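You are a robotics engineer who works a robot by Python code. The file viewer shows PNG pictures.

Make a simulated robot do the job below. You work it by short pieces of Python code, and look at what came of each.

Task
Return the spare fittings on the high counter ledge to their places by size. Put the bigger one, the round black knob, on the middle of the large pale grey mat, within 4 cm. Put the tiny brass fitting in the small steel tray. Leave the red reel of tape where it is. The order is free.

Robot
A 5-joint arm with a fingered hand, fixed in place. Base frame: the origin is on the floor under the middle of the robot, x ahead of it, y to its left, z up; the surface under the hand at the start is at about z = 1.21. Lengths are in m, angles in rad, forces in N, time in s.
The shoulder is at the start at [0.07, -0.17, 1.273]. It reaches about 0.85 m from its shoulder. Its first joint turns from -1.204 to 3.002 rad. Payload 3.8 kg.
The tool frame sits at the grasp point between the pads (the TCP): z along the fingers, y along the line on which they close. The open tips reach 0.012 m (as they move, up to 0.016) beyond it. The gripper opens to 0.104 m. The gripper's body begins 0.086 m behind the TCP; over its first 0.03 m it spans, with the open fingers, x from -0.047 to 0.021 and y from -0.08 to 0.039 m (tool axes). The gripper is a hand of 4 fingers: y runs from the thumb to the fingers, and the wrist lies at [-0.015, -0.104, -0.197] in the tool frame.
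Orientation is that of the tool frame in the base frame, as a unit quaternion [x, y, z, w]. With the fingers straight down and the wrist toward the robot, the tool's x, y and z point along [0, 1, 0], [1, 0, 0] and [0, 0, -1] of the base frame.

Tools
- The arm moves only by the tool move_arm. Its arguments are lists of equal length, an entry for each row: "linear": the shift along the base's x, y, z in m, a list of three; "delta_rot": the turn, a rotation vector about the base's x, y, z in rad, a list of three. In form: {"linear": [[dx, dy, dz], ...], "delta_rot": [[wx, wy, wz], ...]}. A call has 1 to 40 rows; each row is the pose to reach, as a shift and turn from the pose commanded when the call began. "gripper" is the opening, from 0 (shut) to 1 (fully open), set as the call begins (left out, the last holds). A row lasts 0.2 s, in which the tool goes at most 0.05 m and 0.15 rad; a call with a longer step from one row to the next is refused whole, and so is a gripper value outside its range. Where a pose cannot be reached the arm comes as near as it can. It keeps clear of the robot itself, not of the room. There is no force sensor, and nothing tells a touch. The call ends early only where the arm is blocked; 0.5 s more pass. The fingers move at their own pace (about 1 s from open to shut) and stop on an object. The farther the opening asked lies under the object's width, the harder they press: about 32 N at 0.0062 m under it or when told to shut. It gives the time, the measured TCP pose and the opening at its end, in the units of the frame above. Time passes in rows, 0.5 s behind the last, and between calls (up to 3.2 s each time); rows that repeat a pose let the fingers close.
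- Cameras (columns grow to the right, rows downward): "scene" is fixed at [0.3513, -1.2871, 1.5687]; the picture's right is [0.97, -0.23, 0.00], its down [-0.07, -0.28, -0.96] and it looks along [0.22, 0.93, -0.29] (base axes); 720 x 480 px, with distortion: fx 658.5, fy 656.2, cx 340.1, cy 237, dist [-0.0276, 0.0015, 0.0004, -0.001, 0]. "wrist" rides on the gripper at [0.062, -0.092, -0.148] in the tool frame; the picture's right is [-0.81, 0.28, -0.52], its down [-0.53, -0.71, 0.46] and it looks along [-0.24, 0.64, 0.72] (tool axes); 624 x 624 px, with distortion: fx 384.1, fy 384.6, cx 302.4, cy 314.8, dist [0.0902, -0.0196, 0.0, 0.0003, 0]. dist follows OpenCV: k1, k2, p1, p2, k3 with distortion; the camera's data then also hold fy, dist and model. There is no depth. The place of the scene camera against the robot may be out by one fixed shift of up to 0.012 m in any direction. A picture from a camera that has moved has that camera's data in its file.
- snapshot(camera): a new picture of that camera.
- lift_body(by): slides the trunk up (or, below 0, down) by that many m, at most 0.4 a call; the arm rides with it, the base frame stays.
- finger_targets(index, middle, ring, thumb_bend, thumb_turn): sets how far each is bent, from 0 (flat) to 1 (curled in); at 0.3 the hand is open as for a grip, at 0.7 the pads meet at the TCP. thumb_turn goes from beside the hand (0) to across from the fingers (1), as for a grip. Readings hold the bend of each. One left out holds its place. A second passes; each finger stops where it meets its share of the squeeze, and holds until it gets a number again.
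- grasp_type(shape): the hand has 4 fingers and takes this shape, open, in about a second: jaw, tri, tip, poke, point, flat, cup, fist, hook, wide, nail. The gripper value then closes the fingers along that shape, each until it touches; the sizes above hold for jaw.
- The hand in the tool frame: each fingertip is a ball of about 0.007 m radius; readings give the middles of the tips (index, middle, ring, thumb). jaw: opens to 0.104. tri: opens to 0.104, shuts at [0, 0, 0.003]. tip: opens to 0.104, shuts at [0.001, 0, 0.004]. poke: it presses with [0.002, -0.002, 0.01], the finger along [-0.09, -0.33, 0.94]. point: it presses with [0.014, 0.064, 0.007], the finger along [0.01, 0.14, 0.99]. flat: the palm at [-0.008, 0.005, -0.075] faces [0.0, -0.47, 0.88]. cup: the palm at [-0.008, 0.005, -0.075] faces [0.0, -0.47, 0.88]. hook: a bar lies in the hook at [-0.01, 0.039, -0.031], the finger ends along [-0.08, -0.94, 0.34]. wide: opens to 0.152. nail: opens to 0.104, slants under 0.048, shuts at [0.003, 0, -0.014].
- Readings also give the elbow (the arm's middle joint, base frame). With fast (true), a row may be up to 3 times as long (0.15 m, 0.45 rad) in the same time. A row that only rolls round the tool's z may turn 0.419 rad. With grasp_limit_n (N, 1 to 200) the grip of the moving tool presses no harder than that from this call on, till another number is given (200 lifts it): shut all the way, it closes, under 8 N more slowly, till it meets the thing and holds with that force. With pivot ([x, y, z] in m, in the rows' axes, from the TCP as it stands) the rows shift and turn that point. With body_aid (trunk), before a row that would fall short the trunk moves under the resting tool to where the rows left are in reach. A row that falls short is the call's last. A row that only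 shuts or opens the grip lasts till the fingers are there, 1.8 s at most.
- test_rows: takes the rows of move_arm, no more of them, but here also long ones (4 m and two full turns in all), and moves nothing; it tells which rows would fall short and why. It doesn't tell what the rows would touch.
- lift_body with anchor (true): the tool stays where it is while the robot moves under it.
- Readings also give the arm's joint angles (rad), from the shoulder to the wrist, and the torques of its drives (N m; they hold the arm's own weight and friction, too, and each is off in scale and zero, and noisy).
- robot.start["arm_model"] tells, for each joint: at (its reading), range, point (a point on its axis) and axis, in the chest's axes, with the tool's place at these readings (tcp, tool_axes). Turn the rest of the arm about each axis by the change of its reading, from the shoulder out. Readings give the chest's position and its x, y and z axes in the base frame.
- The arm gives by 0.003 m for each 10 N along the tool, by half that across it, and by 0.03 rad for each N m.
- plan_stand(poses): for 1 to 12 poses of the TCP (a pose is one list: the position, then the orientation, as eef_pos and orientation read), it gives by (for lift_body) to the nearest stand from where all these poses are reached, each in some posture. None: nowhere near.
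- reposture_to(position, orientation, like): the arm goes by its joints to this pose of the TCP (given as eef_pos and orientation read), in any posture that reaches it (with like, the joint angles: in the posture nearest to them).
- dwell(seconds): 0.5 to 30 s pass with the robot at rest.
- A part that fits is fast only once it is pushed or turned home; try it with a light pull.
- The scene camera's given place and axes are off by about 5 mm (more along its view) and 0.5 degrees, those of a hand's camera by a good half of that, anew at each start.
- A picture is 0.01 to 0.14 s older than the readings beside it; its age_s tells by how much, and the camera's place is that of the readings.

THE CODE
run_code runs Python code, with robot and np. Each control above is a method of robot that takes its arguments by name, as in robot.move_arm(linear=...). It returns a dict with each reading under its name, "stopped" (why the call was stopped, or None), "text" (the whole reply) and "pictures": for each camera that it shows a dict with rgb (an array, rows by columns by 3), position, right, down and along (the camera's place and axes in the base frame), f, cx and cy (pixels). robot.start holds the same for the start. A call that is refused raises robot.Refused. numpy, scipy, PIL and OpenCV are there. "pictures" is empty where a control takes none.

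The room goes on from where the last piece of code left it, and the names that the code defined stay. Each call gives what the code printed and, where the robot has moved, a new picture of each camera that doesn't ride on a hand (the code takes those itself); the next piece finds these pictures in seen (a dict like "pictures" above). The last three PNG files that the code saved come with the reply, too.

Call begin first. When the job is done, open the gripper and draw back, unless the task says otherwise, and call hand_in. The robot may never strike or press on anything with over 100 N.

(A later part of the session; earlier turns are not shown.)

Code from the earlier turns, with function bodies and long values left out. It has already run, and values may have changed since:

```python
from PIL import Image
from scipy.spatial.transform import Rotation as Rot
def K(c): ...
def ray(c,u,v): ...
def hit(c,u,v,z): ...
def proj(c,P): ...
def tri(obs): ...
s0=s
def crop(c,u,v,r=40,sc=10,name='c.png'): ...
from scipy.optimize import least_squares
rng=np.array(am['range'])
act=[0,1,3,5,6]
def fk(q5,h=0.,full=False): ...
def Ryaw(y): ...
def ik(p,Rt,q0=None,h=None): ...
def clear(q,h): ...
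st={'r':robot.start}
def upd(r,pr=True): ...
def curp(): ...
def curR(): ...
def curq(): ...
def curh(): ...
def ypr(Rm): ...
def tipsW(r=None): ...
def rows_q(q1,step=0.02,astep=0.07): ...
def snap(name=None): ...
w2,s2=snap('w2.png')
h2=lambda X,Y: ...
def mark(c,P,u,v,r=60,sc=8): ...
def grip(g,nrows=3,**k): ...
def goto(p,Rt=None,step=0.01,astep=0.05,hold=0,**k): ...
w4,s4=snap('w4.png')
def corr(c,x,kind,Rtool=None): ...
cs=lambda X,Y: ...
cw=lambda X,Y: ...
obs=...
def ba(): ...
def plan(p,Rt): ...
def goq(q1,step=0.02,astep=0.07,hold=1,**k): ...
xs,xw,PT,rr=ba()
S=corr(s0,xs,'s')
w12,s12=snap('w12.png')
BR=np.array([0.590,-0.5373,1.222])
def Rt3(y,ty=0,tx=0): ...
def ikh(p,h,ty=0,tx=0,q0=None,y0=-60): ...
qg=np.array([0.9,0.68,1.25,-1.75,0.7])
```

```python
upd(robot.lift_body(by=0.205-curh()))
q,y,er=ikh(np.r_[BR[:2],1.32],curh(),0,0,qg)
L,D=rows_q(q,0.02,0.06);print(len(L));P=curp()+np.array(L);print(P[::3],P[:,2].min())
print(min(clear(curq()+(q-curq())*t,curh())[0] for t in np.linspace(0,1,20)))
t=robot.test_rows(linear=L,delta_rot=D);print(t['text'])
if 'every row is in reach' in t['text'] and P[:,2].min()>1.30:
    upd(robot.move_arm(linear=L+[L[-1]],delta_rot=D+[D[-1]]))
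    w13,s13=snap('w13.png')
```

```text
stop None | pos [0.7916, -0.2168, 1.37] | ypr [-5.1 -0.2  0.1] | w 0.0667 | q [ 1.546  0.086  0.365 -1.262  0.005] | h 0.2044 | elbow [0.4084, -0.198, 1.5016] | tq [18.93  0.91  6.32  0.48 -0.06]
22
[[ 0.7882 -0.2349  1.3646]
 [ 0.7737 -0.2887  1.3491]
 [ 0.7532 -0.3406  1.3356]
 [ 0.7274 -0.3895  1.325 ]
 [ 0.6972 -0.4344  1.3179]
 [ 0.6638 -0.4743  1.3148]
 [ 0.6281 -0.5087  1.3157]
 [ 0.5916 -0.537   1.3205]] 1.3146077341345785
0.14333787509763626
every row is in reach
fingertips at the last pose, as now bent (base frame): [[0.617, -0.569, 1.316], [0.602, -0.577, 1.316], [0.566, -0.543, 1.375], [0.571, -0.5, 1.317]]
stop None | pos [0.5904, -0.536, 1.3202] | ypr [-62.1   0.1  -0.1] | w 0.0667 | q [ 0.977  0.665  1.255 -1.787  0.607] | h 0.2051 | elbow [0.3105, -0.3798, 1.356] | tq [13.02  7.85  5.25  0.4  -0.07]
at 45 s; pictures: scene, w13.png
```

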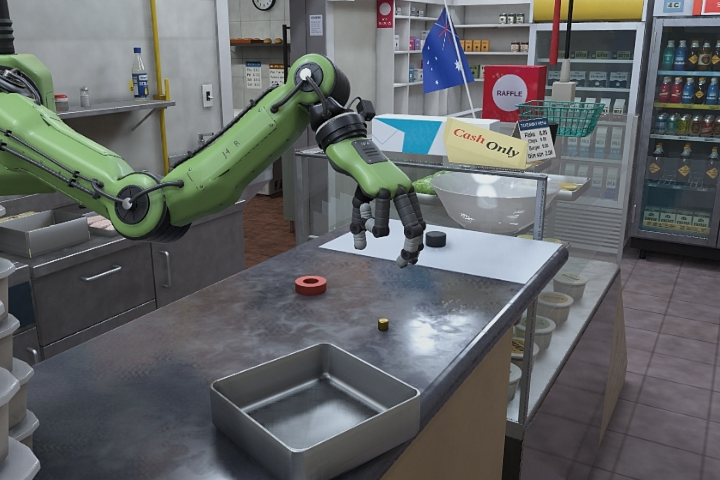

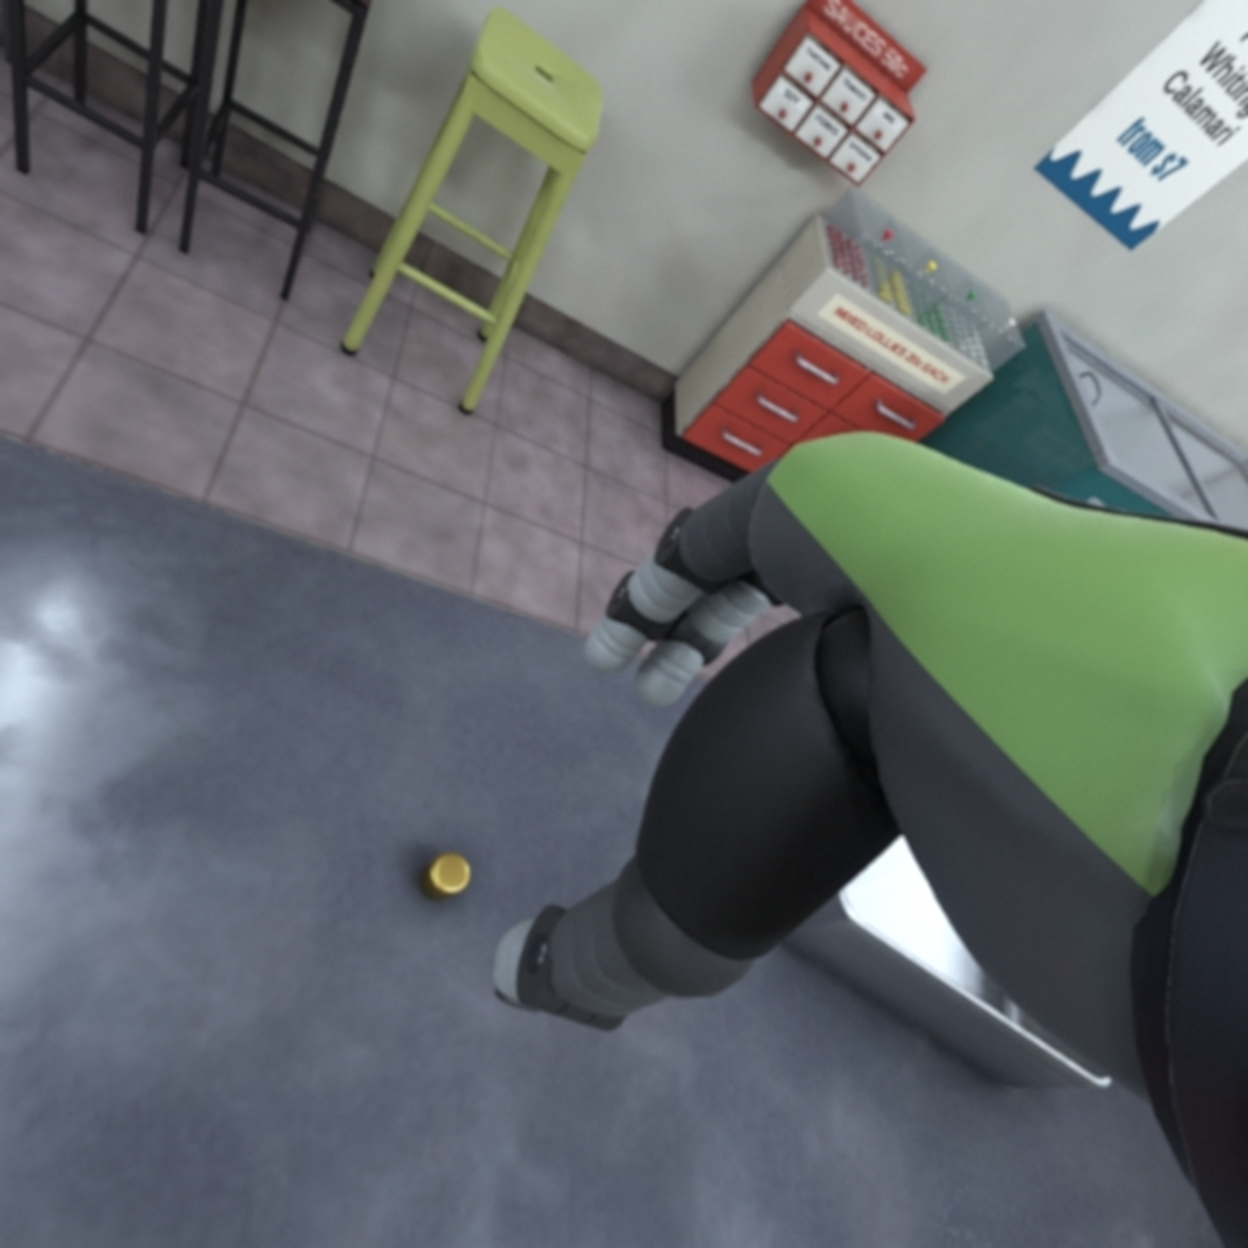

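```python
grip(0.25);grip(0.1)
wa,sa=snap()
A=crop(sa,385,240,40,8,None);B=crop(wa,300,390,80,4,None)
upd(robot.grasp_type(shape='tip'),False);grip(0.3,5);grip(0.13)
wb,sb=snap()
C=crop(sb,385,240,40,8,None);Dd=crop(wb,300,390,80,4,None)
Image.fromarray(np.vstack([np.hstack([A,B]),np.hstack([C,Dd])])).save('a.png')
obs['brass'].append(('w',w13,h2(451,873)))
xs,xw,PT,rr=ba();S=corr(s0,xs,'s')
```

```text
0.25 w 0.0267 tips [[0.0081, 0.0202, 0.0036], [-0.0092, 0.0202, 0.0039], [-0.0248, -0.0068, -0.0544], [-0.0008, -0.0204, 0.0028]] [0.6, 0.6, 0.95, 0.6, 1.0] [0.5906, -0.5358, 1.32]
0.1 w 0.0124 tips [[0.0084, 0.0106, 0.0031], [-0.0093, 0.0115, 0.0029], [-0.025, -0.0072, -0.0557], [0.0005, -0.0123, 0.0015]] [0.68, 0.68, 0.95, 0.65, 1.0] [0.5906, -0.5358, 1.32]
0.3 w 0.0297 tips [[0.0016, 0.0222, 0.0039], [-0.0094, -0.0035, -0.0462], [-0.0251, -0.0069, -0.0556], [-0.0002, -0.0239, 0.0033]] [0.58, 0.93, 0.95, 0.58, 1.0] [0.5906, -0.5358, 1.32]
0.13 w 0.0144 tips [[0.0012, 0.0133, 0.0044], [-0.0092, -0.0034, -0.0463], [-0.0251, -0.0069, -0.0556], [0.0004, -0.0148, 0.003]] [0.65, 0.93, 0.95, 0.65, 1.0] [0.5906, -0.5358, 1.32]
s [ 0.0027 -0.0009 -0.0032  0.0047  0.0066  0.0096] w [-0.0005 -0.0011 -0.0022  0.002  -0.001  -0.0038] cost 10.861111698525464
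knob [ 0.5897 -0.6513  1.23  ] [0.0005 0.0007 0.0011]
brass [ 0.59   -0.5378  1.223 ] [0.0006 0.0008 0.0012]
m4 [ 0.848  -0.4385  1.2128] [0.0011 0.0014 0.0015]
m3 [ 1.018  -0.2693  1.2128] [0.0021 0.0015 0.0022]
at 53 s; pictures: scene, a.png
```

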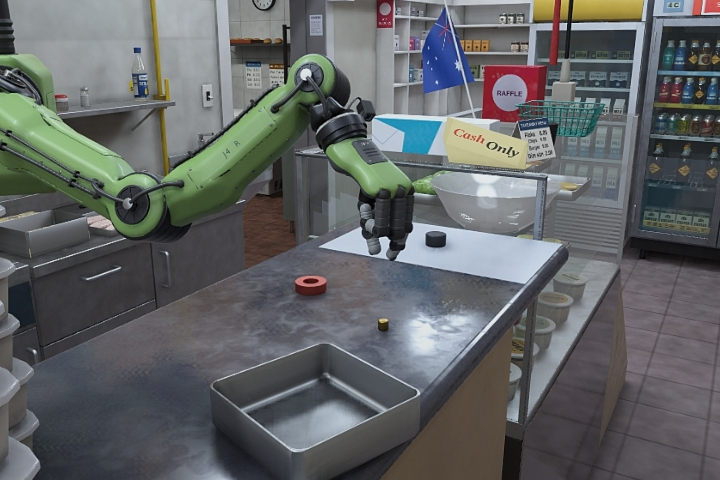

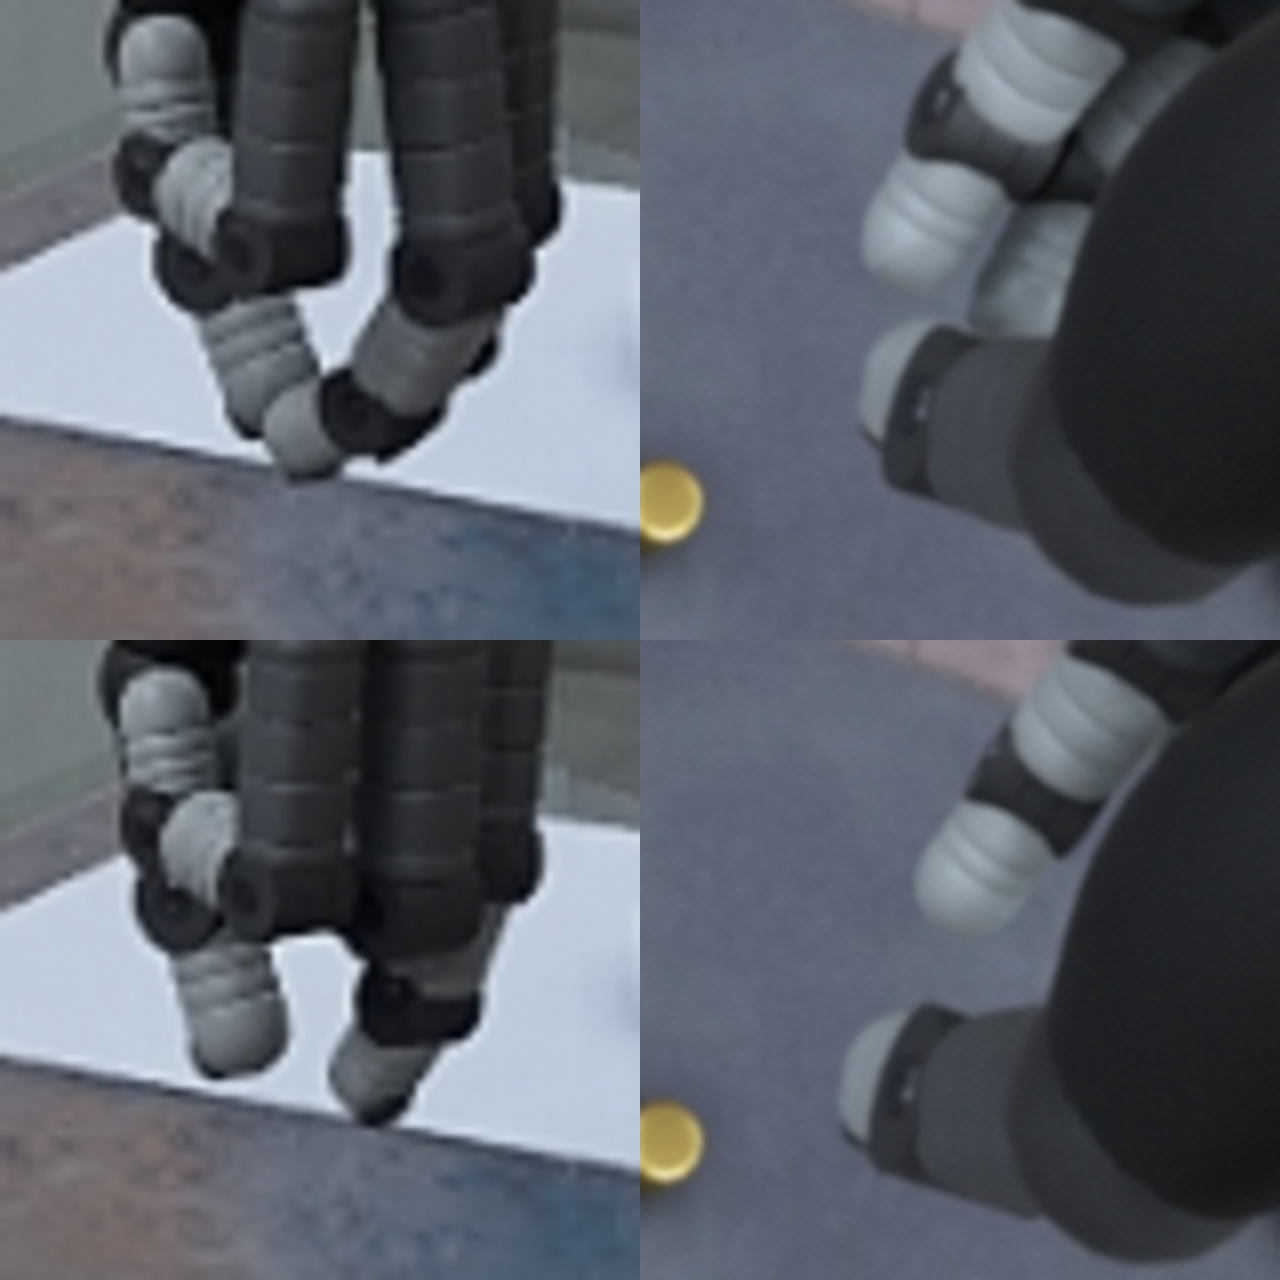

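```python
grip(0.32)
def goxyz(p,ty=0,tx=0,step=0.01,hold=1,go=True,**k):
    h=curh();q=curq();pf,Rf=fk(q,h);dp=curp()-pf
    p=np.array(p,float);N=int(max(1,np.ceil(np.linalg.norm(p-curp())/step)));L=[];D=[];y=ypr(curR())[0];mc_=9
    for i in range(1,N+1):
        pi=curp()+(p-curp())*i/N
        q,y,er=ikh(pi-dp,h,ty,tx,q,y);assert er<0.002,(i,er)
        mc_=min(mc_,clear(q,h)[0])
        L.append((pi-curp()).tolist());D.append(Rot.from_matrix(Rt3(y,ty,tx)@curR().T).as_rotvec().tolist())
    L+=[L[-1]]*hold;D+=[D[-1]]*hold
    print('rows',len(L),'min clear',round(mc_,3),'yaw',round(y,1),q)
    if go: return upd(robot.move_arm(linear=L,delta_rot=D,**k))
BR=PT['brass'].copy()
off=Rt3(-66)@np.array([0.0008,-0.0008,0])
goxyz(np.r_[(BR-off)[:2],1.25])
w14,s14=snap('w14.png');crop(s14,385,310,45,10,'a.png');
```

```text
0.32 w 0.0333 tips [[0.0003, 0.023, 0.0041], [-0.0092, -0.0034, -0.0463], [-0.0251, -0.0069, -0.0556], [0.0001, -0.0254, 0.003]] [0.57, 0.93, 0.95, 0.58, 1.0] [0.5906, -0.5358, 1.32]
rows 9 min clear 0.112 yaw -66.2 [ 0.8351  0.6552  1.2388 -1.6825  0.7476]
stop None | pos [0.5908, -0.5402, 1.2509] | ypr [-66.2   0.1   0. ] | w 0.0333 | q [ 0.841  0.654  1.232 -1.679  0.745] | h 0.2051 | elbow [0.2903, -0.3768, 1.3212] | tq [13.14  8.56  5.48  0.48  0.03]
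at 56 s; pictures: scene, w14.png, a.png
```

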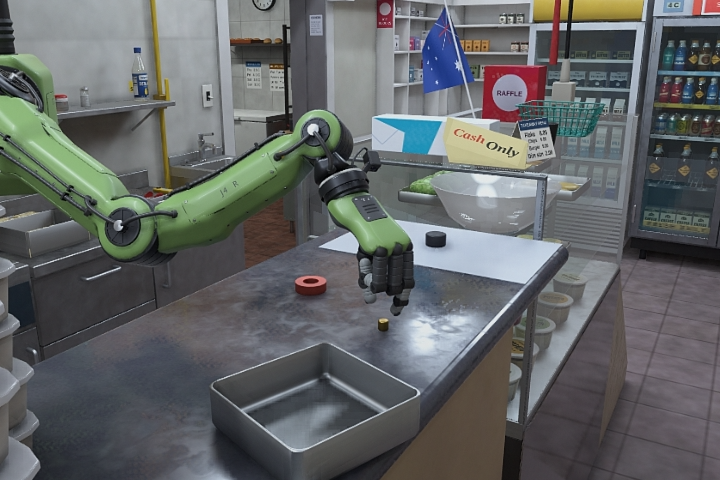

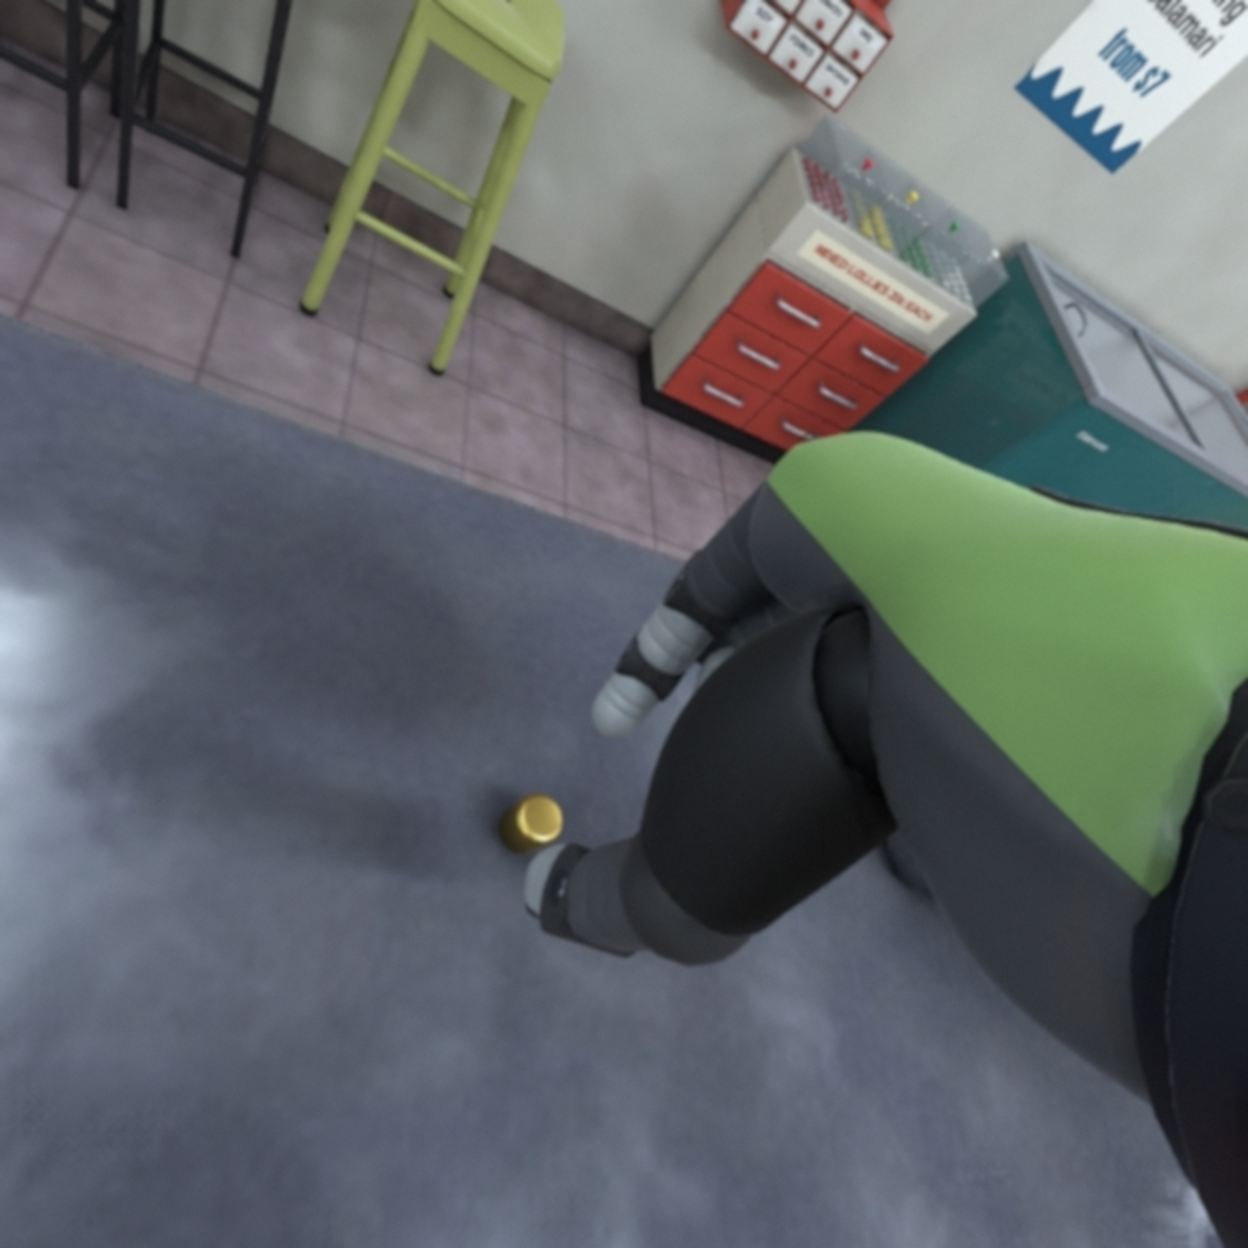

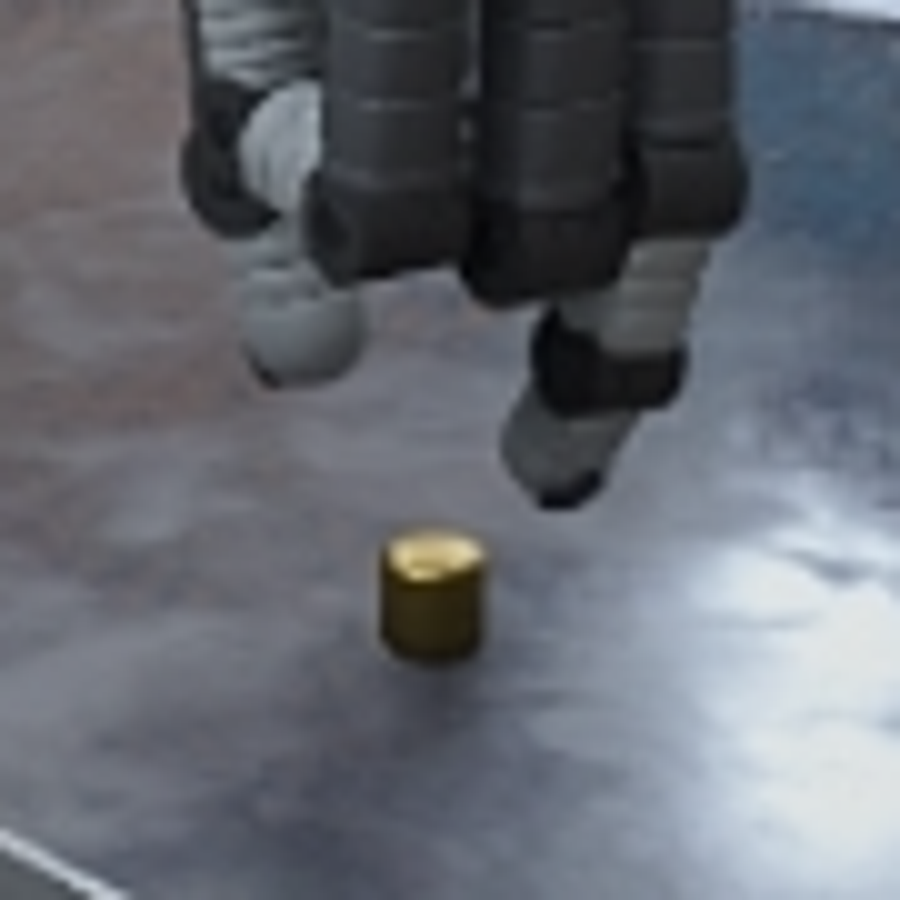

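```python
P=hit(corr(w14,xw,'w'),*h2(540,818),1.223);print(P,curR().T@(P-curp()))
print('scene tips',proj(S,tipsW())[[0,3]], 'seen',(340+555/10-.5,265+448/10-.5),(340+303/10-.5,265+332/10-.5))
BRxy=(P[:2]+BR[:2])/2
goxyz(np.r_[BRxy-off[:2],1.2255],step=0.005)
w15,s15=snap();
A=crop(s15,385,315,40,8,None);B=crop(w15,300,390,80,4,None)
Image.fromarray(np.hstack([A,B])).save('a.png');print(tipsW())
```

```text
[ 0.5904 -0.5382  1.223 ] [ 0.0004 -0.0019  0.0279]
scene tips [[396.1773 309.1859]
 [371.3053 297.1436]] seen (395.0, 309.3) (369.8, 297.7)
rows 7 min clear 0.103 yaw -66.5 [ 0.7928  0.6461  1.2253 -1.6375  0.779 ]
stop None | pos [0.5897, -0.5382, 1.2247] | ypr [-66.8   0.    0. ] | w 0.0333 | q [ 0.789  0.648  1.229 -1.639  0.784] | h 0.2051 | elbow [0.2798, -0.3751, 1.3089] | tq [13.3   8.75  4.99  0.46 -0.05]
[[ 0.599  -0.5592  1.2206]
 [ 0.5799 -0.5387  1.271 ]
 [ 0.5639 -0.5417  1.2803]
 [ 0.5798 -0.5148  1.2217]]
at 58 s; pictures: scene, a.png
```

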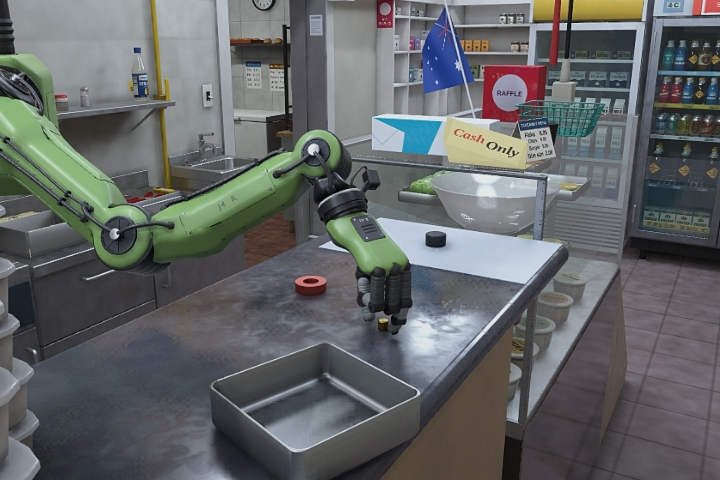

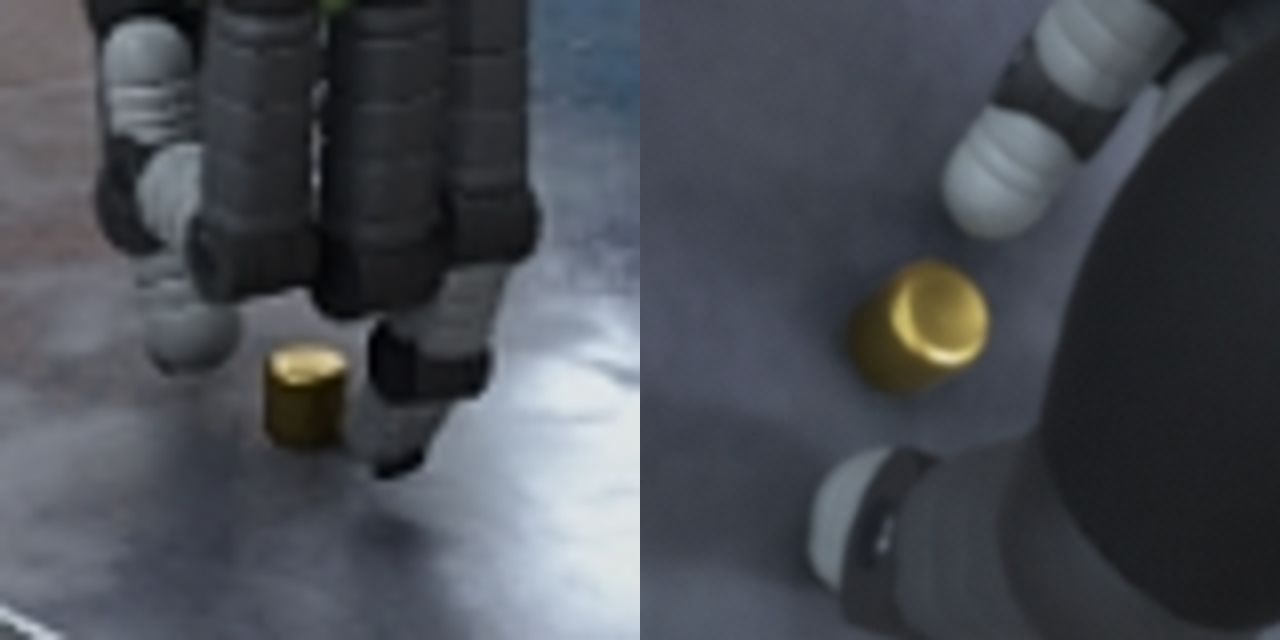

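```python
W=corr(w15,xw,'w')
c4=lambda X,Y:(220+(X-640)/4-.5,310+Y/4-.5)
P=hit(W,*c4(940,312),1.223);o_=curR().T@(P-curp());print(P,o_)
T=tipsW()
print('index seen',curR().T@(hit(W,*c4(992,190),T[0,2])-curp()),'thumb',curR().T@(hit(W,*c4(872,520),T[3,2])-curp()))
tgt=curp()+curR()@np.array([0.0009,0.0010,0]);tgt[2]=1.2230
goxyz(tgt,step=0.002,hold=2)
w16,s16=snap();
A=crop(s16,385,315,40,8,None);B=crop(w16,300,390,80,4,None)
Image.fromarray(np.hstack([A,B])).save('a.png');print(tipsW())
```

```text
[ 0.5931 -0.5388  1.223 ] [0.0029 0.0019 0.0017]
index seen [0.0007 0.0232 0.0041] thumb [ 0.0019 -0.0241  0.003 ]
rows 4 min clear 0.103 yaw -66.6 [ 0.7915  0.6463  1.2187 -1.6304  0.7806]
stop None | pos [0.5897, -0.539, 1.2232] | ypr [-66.7  -0.    0.1] | w 0.0333 | q [ 0.791  0.646  1.22  -1.632  0.784] | h 0.2051 | elbow [0.2869, -0.3732, 1.3072] | tq [12.71  9.05  5.34  0.36  0.  ]
[[ 0.5991 -0.56    1.2191]
 [ 0.5798 -0.5395  1.2695]
 [ 0.5638 -0.5426  1.2787]
 [ 0.5797 -0.5156  1.2202]]
at 59 s; pictures: scene, a.png
```

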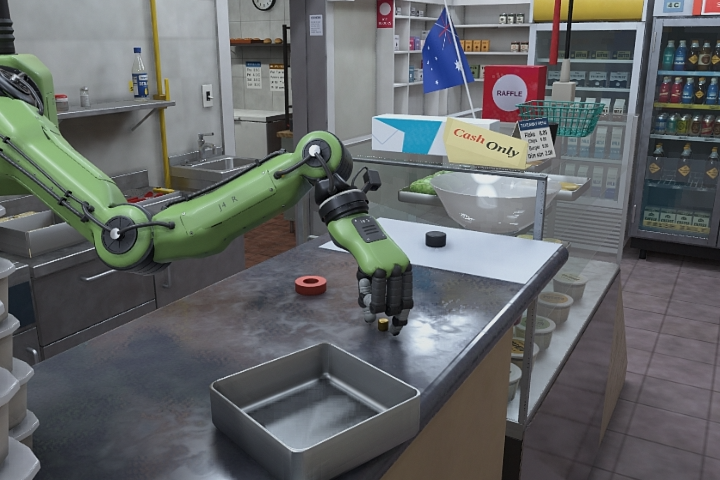

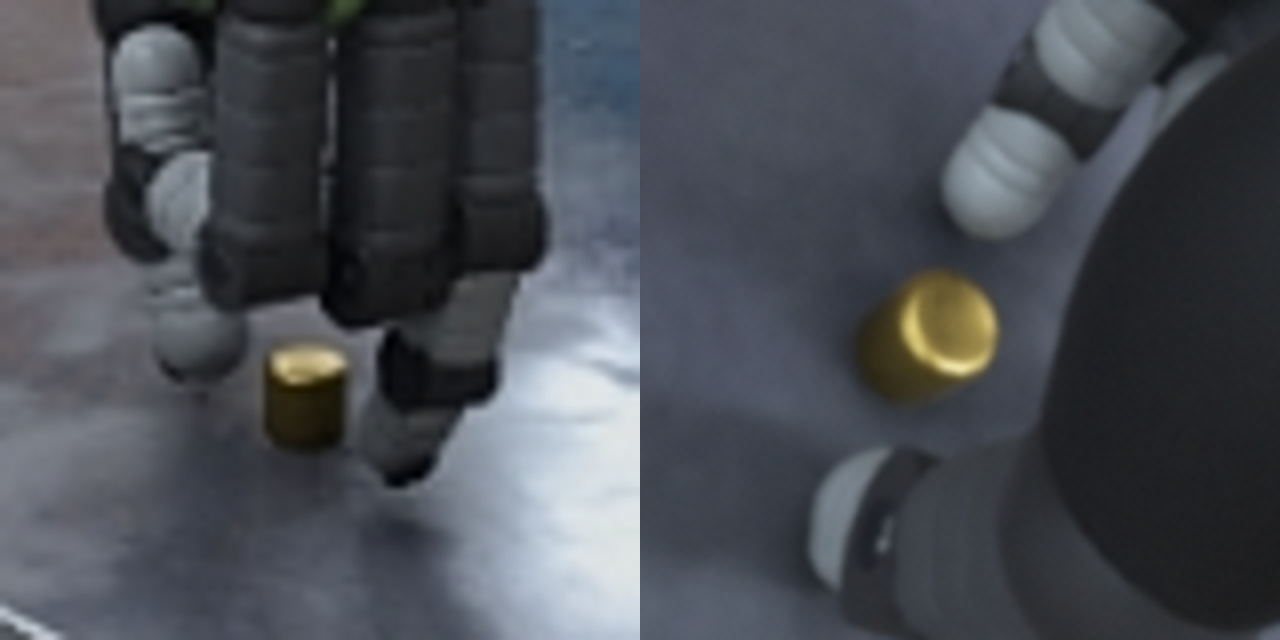

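```python
grip(0.2,3,grasp_limit_n=5)
w17,s17=snap();
A=crop(s17,385,315,40,8,None);B=crop(w17,300,390,80,4,None)
grip(0.0,8,grasp_limit_n=5)
w18,s18=snap();
C=crop(s18,385,315,40,8,None);Dd=crop(w18,300,390,80,4,None)
Image.fromarray(np.vstack([np.hstack([A,B]),np.hstack([C,Dd])])).save('a.png');upd(st['r']);print(tipsW())
```

```text
0.2 w 0.0174 tips [[-0.0001, 0.0182, 0.0035], [-0.0094, -0.0042, -0.0468], [-0.0251, -0.0069, -0.0556], [0.0, -0.0175, 0.0032]] [0.61, 0.93, 0.95, 0.63, 1.0] [0.5895, -0.539, 1.2231]
0.0 w 0.0049 tips [[0.0011, 0.0106, 0.005], [-0.0079, -0.0024, -0.0572], [-0.0245, -0.0049, -0.0643], [-0.0004, -0.0134, 0.0034]] [0.65, 1.0, 1.0, 0.67, 1.0] [0.5896, -0.539, 1.2232]
stop None | pos [0.5896, -0.539, 1.2232] | ypr [-66.7  -0.    0.1] | w 0.0049 | q [ 0.791  0.646  1.222 -1.632  0.784] | h 0.2051 | elbow [0.2869, -0.3732, 1.3072] | tq [12.87  9.08  5.19  0.36 -0.01]
[[ 0.5948 -0.5483  1.2182]
 [ 0.5813 -0.5399  1.2804]
 [ 0.565  -0.5442  1.2874]
 [ 0.5839 -0.5269  1.2198]]
at 63 s; pictures: scene, a.png
```

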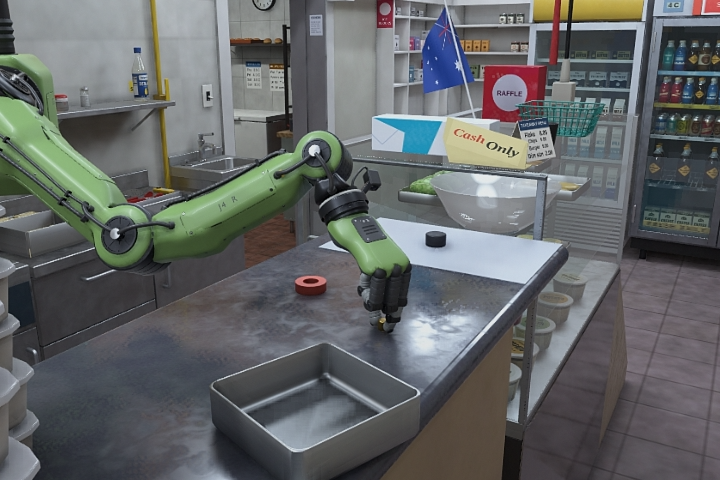

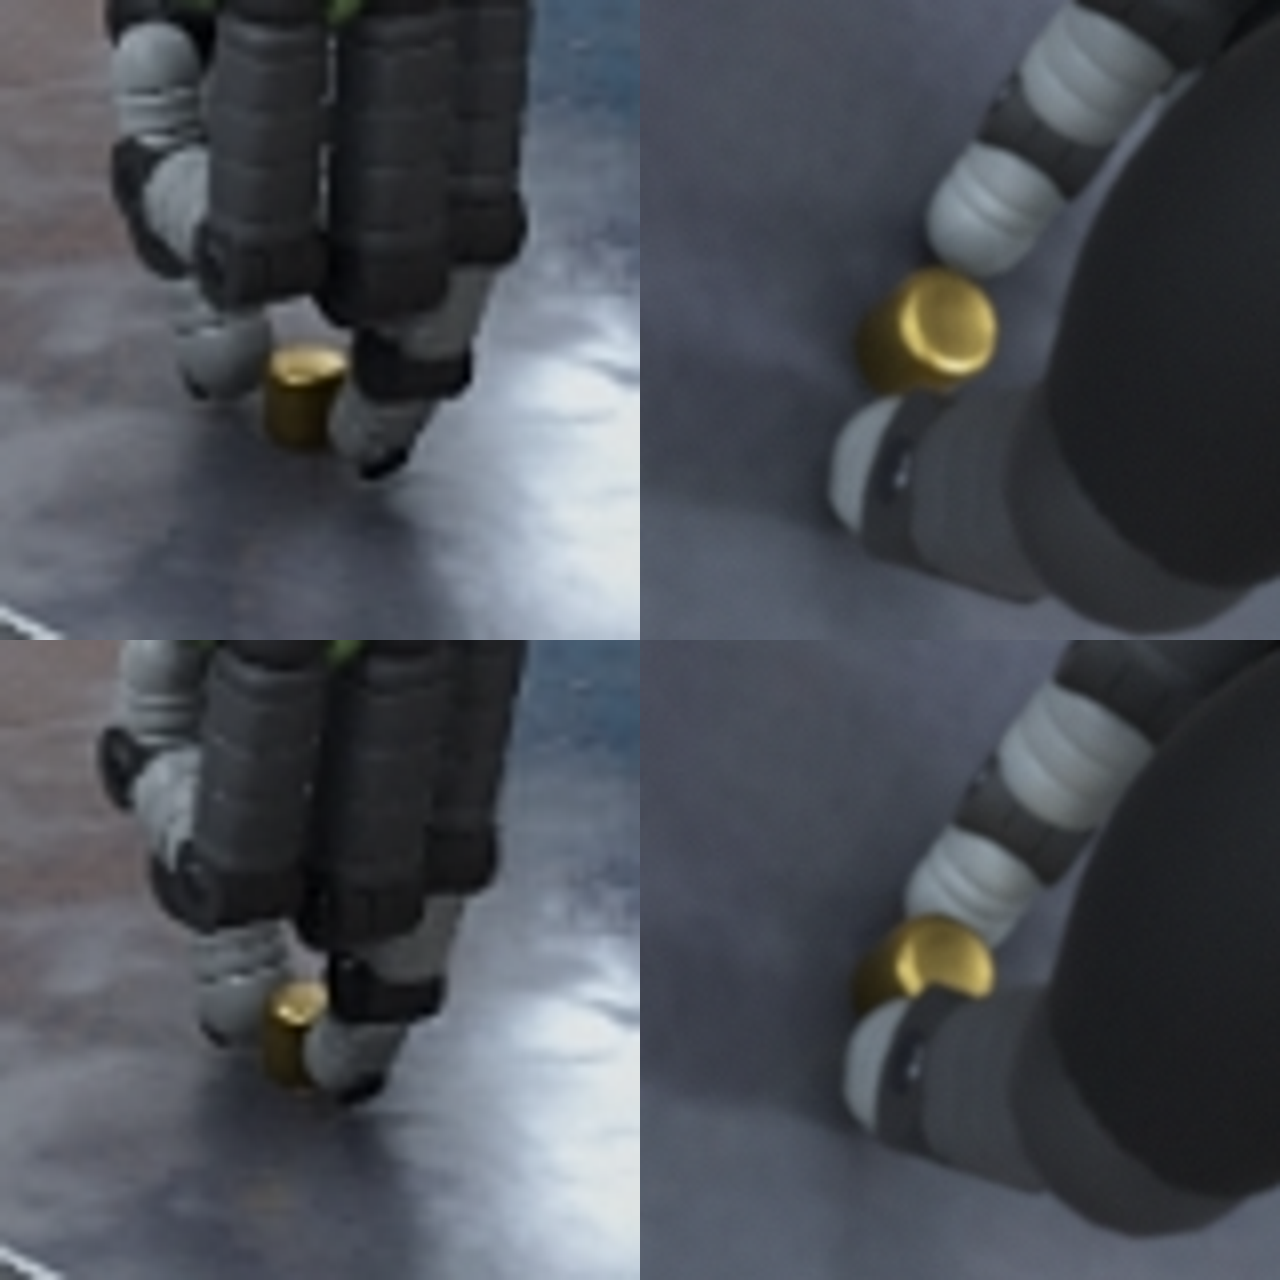

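```python
goxyz(curp()+[0,0,0.025],step=0.005)
w19,s19=snap();
A=crop(s19,385,305,40,8,None);B=crop(w19,300,390,80,4,None)
Image.fromarray(np.hstack([A,B])).save('a.png');print(st['r']['fingertips'])
Image.fromarray(s19['rgb']).crop((195,330,435,480)).resize((1440,900),Image.BICUBIC).save('t.png')
```

```text
rows 6 min clear 0.105 yaw -66.0 [ 0.8349  0.6536  1.2362 -1.6784  0.7459]
stop None | pos [0.5904, -0.5397, 1.2482] | ypr [-65.8  -0.1  -0. ] | w 0.0049 | q [ 0.833  0.654  1.237 -1.677  0.742] | h 0.2051 | elbow [0.2888, -0.3769, 1.3196] | tq [12.8   8.87  5.46  0.45  0.02]
[[0.0011, 0.0106, 0.005], [-0.0079, -0.0024, -0.0572], [-0.0245, -0.0049, -0.0643], [-0.0004, -0.0134, 0.0034]]
at 64 s; pictures: scene, a.png, t.png
```

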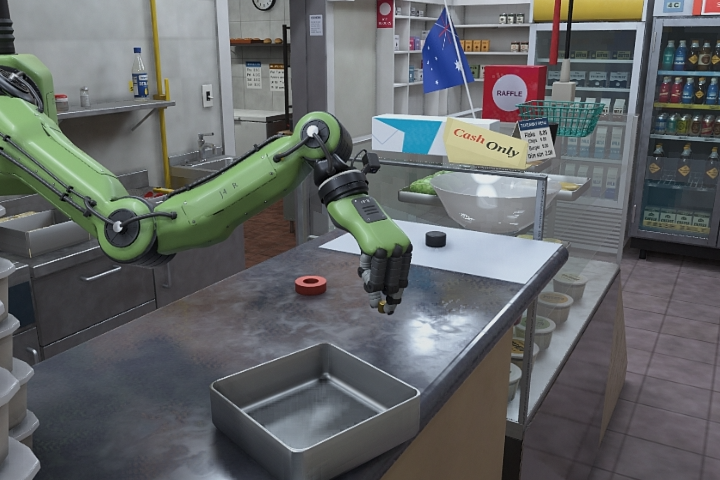

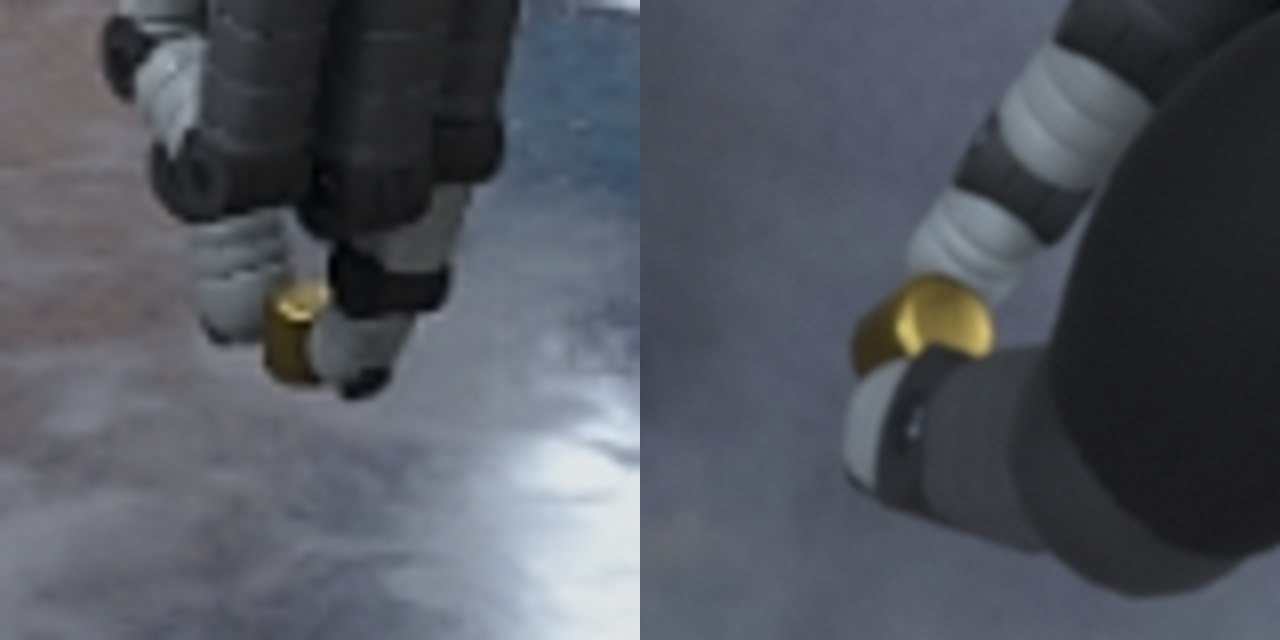

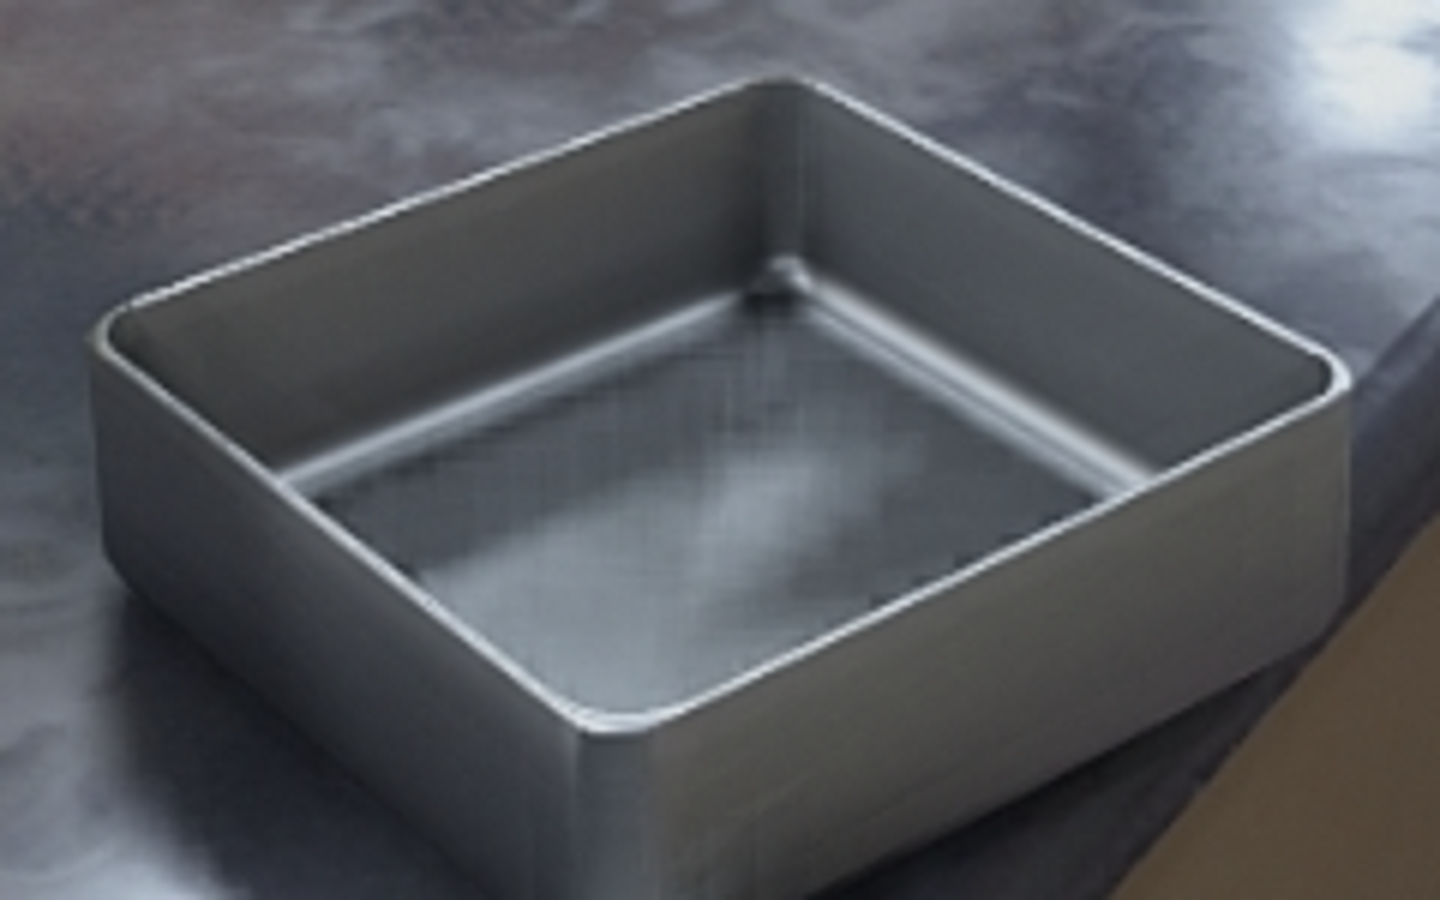

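```python
ct=lambda X,Y:(195+X/6-.5,330+Y/6-.5)
print(tri([(S,*ct(1340,375)),(corr(w4,xw,'w'),*h2(900,866))]))
print(tri([(S,*ct(100,335)),(corr(w13,xw,'w'),*h2(1108,1081))]))
print(tri([(S,*ct(783,76)),(corr(w2,xw,'w'),*h2(483,1232))]))
for z in (1.25,1.255,1.26):
    TC=np.array([hit(S,*ct(X,Y),z) for X,Y in [(70,330),(785,60),(1378,378),(610,745)]]);print(TC,TC.mean(0),np.linalg.norm(TC-np.roll(TC,1,0),axis=1))
TM=TC.mean(0)
for h in (0.205,0.15,0.1,0.05):
  for z in (1.226,1.28,1.32):
    q,y,er=ikh(np.r_[TM[:2],z],h,0,0,np.array([1.1,1.0,0.7,-1.5,0.6]),-80);print(h,z,q,round(y,1),round(er,4),clear(q,h))
```

```text
(array([ 0.5521, -0.7721,  1.2536]), [0.0001, 0.0001])
(array([ 0.3632, -0.7103,  1.2538]), [0.0007, 0.0007])
(array([ 0.4912, -0.6475,  1.2545]), [0.0012, 0.0012])
[[ 0.3593 -0.7014  1.25  ]
 [ 0.4938 -0.6312  1.25  ]
 [ 0.5597 -0.7685  1.25  ]
 [ 0.4249 -0.8344  1.25  ]] [ 0.4594 -0.7339  1.25  ] [0.1483 0.1517 0.1523 0.15  ]
[[ 0.3592 -0.7106  1.255 ]
 [ 0.4916 -0.6415  1.255 ]
 [ 0.5565 -0.7767  1.255 ]
 [ 0.4238 -0.8415  1.255 ]] [ 0.4578 -0.7426  1.255 ] [0.146  0.1494 0.1499 0.1476]
[[ 0.3591 -0.7198  1.26  ]
 [ 0.4894 -0.6518  1.26  ]
 [ 0.5532 -0.7848  1.26  ]
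 [ 0.4227 -0.8486  1.26  ]] [ 0.4561 -0.7513  1.26  ] [0.1437 0.147  0.1475 0.1453]
0.205 1.226 [ 0.9554  0.9485  0.631  -1.3705  0.8943] -93.5 0.0 (np.float64(0.17905437865509977), array([ 0.2476, -0.4458,  1.3891]))
0.205 1.28 [ 1.03    0.9779  0.7044 -1.4638  0.7893] -90.7 0.0 (np.float64(0.19683557584896771), array([ 0.2467, -0.4515,  1.4068]))
0.205 1.32 [ 1.1076  0.995   0.7341 -1.5071  0.6727] -86.5 0.0 (np.float64(0.21300170833180654), array([ 0.2475, -0.4547,  1.423 ]))
0.15 1.226 [ 1.0316  0.9784  0.7054 -1.4651  0.7868] -90.6 0.0 (np.float64(0.14220635141396243), array([ 0.2468, -0.4516,  1.3522]))
0.15 1.28 [ 1.1426  0.9999  0.7391 -1.5182  0.6198] -84.5 0.0 (np.float64(0.16487854195428842), array([ 0.2481, -0.4556,  1.3749]))
0.15 1.32 [ 1.2564  1.0084  0.7309 -1.5342  0.4501] -77.6 0.0 (np.float64(0.18628694101964527), array([ 0.2502, -0.4572,  1.3963]))
0.1 1.226 [ 1.1329  0.9987  0.7381 -1.5155  0.6344] -85.0 0.0 (np.float64(0.11299401250307284), array([ 0.2479, -0.4554,  1.323 ]))
0.1 1.28 [ 1.2906  1.0093  0.7225 -1.5349  0.3998] -75.4 0.0 (np.float64(0.1425896715541044), array([ 0.2508, -0.4573,  1.3526]))
0.1 1.32 [ 1.4676  1.0075  0.6442 -1.5194  0.1456] -64.3 0.0 (np.float64(0.1744422678253189), array([ 0.2523, -0.457 ,  1.3849]))
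0.05 1.226 [ 1.2766  1.009   0.7262 -1.5348  0.4204] -76.3 0.0 (np.float64(0.09001044078305798), array([ 0.2505, -0.4573,  1.3   ]))
0.05 1.28 [ 1.5308  1.0057  0.6025 -1.5072  0.0565] -60.2 0.0 (np.float64(0.13551584655407814), array([ 0.2517, -0.4567,  1.3464]))
0.05 1.32 [ 1.7639  1.001   0.4559 -1.4772 -0.26  ] -45.1 0.0069 (np.float64(0.1741521196752083), array([ 0.243 , -0.4558,  1.3883]))
at 64 s; pictures: none, as the robot has not moved
```

```python
goxyz([0.585,-0.545,1.32],step=0.01)
print(st['r']['fingertips'])
goxyz([0.465,-0.738,1.32],step=0.012)
w20,s20=snap('w20.png');print(st['r']['fingertips'])
```

```text
rows 9 min clear 0.115 yaw -64.3 [ 0.9699  0.6821  1.2545 -1.7911  0.6344]
stop None | pos [0.585, -0.5445, 1.3202] | ypr [-64.5   0.1   0.1] | w 0.0049 | q [ 0.969  0.682  1.257 -1.792  0.639] | h 0.2051 | elbow [0.3048, -0.3851, 1.3544] | tq [12.77  7.82  5.04  0.5   0.  ]
[[0.0011, 0.0106, 0.005], [-0.0079, -0.0024, -0.0572], [-0.0245, -0.0049, -0.0643], [-0.0004, -0.0134, 0.0034]]
rows 20 min clear 0.146 yaw -87.1 [ 1.08    0.9795  0.7932 -1.5551  0.7083]
stop None | pos [0.4641, -0.739, 1.3194] | ypr [-86.9   0.2  -0.2] | w 0.0049 | q [ 1.084  0.979  0.787 -1.552  0.7  ] | h 0.2051 | elbow [0.2482, -0.4492, 1.4168] | tq [9.99 9.21 5.78 0.39 0.01]
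[[0.0011, 0.0106, 0.005], [-0.0079, -0.0024, -0.0572], [-0.0245, -0.0049, -0.0643], [-0.0004, -0.0134, 0.0034]]
at 70 s; pictures: scene, w20.png
```

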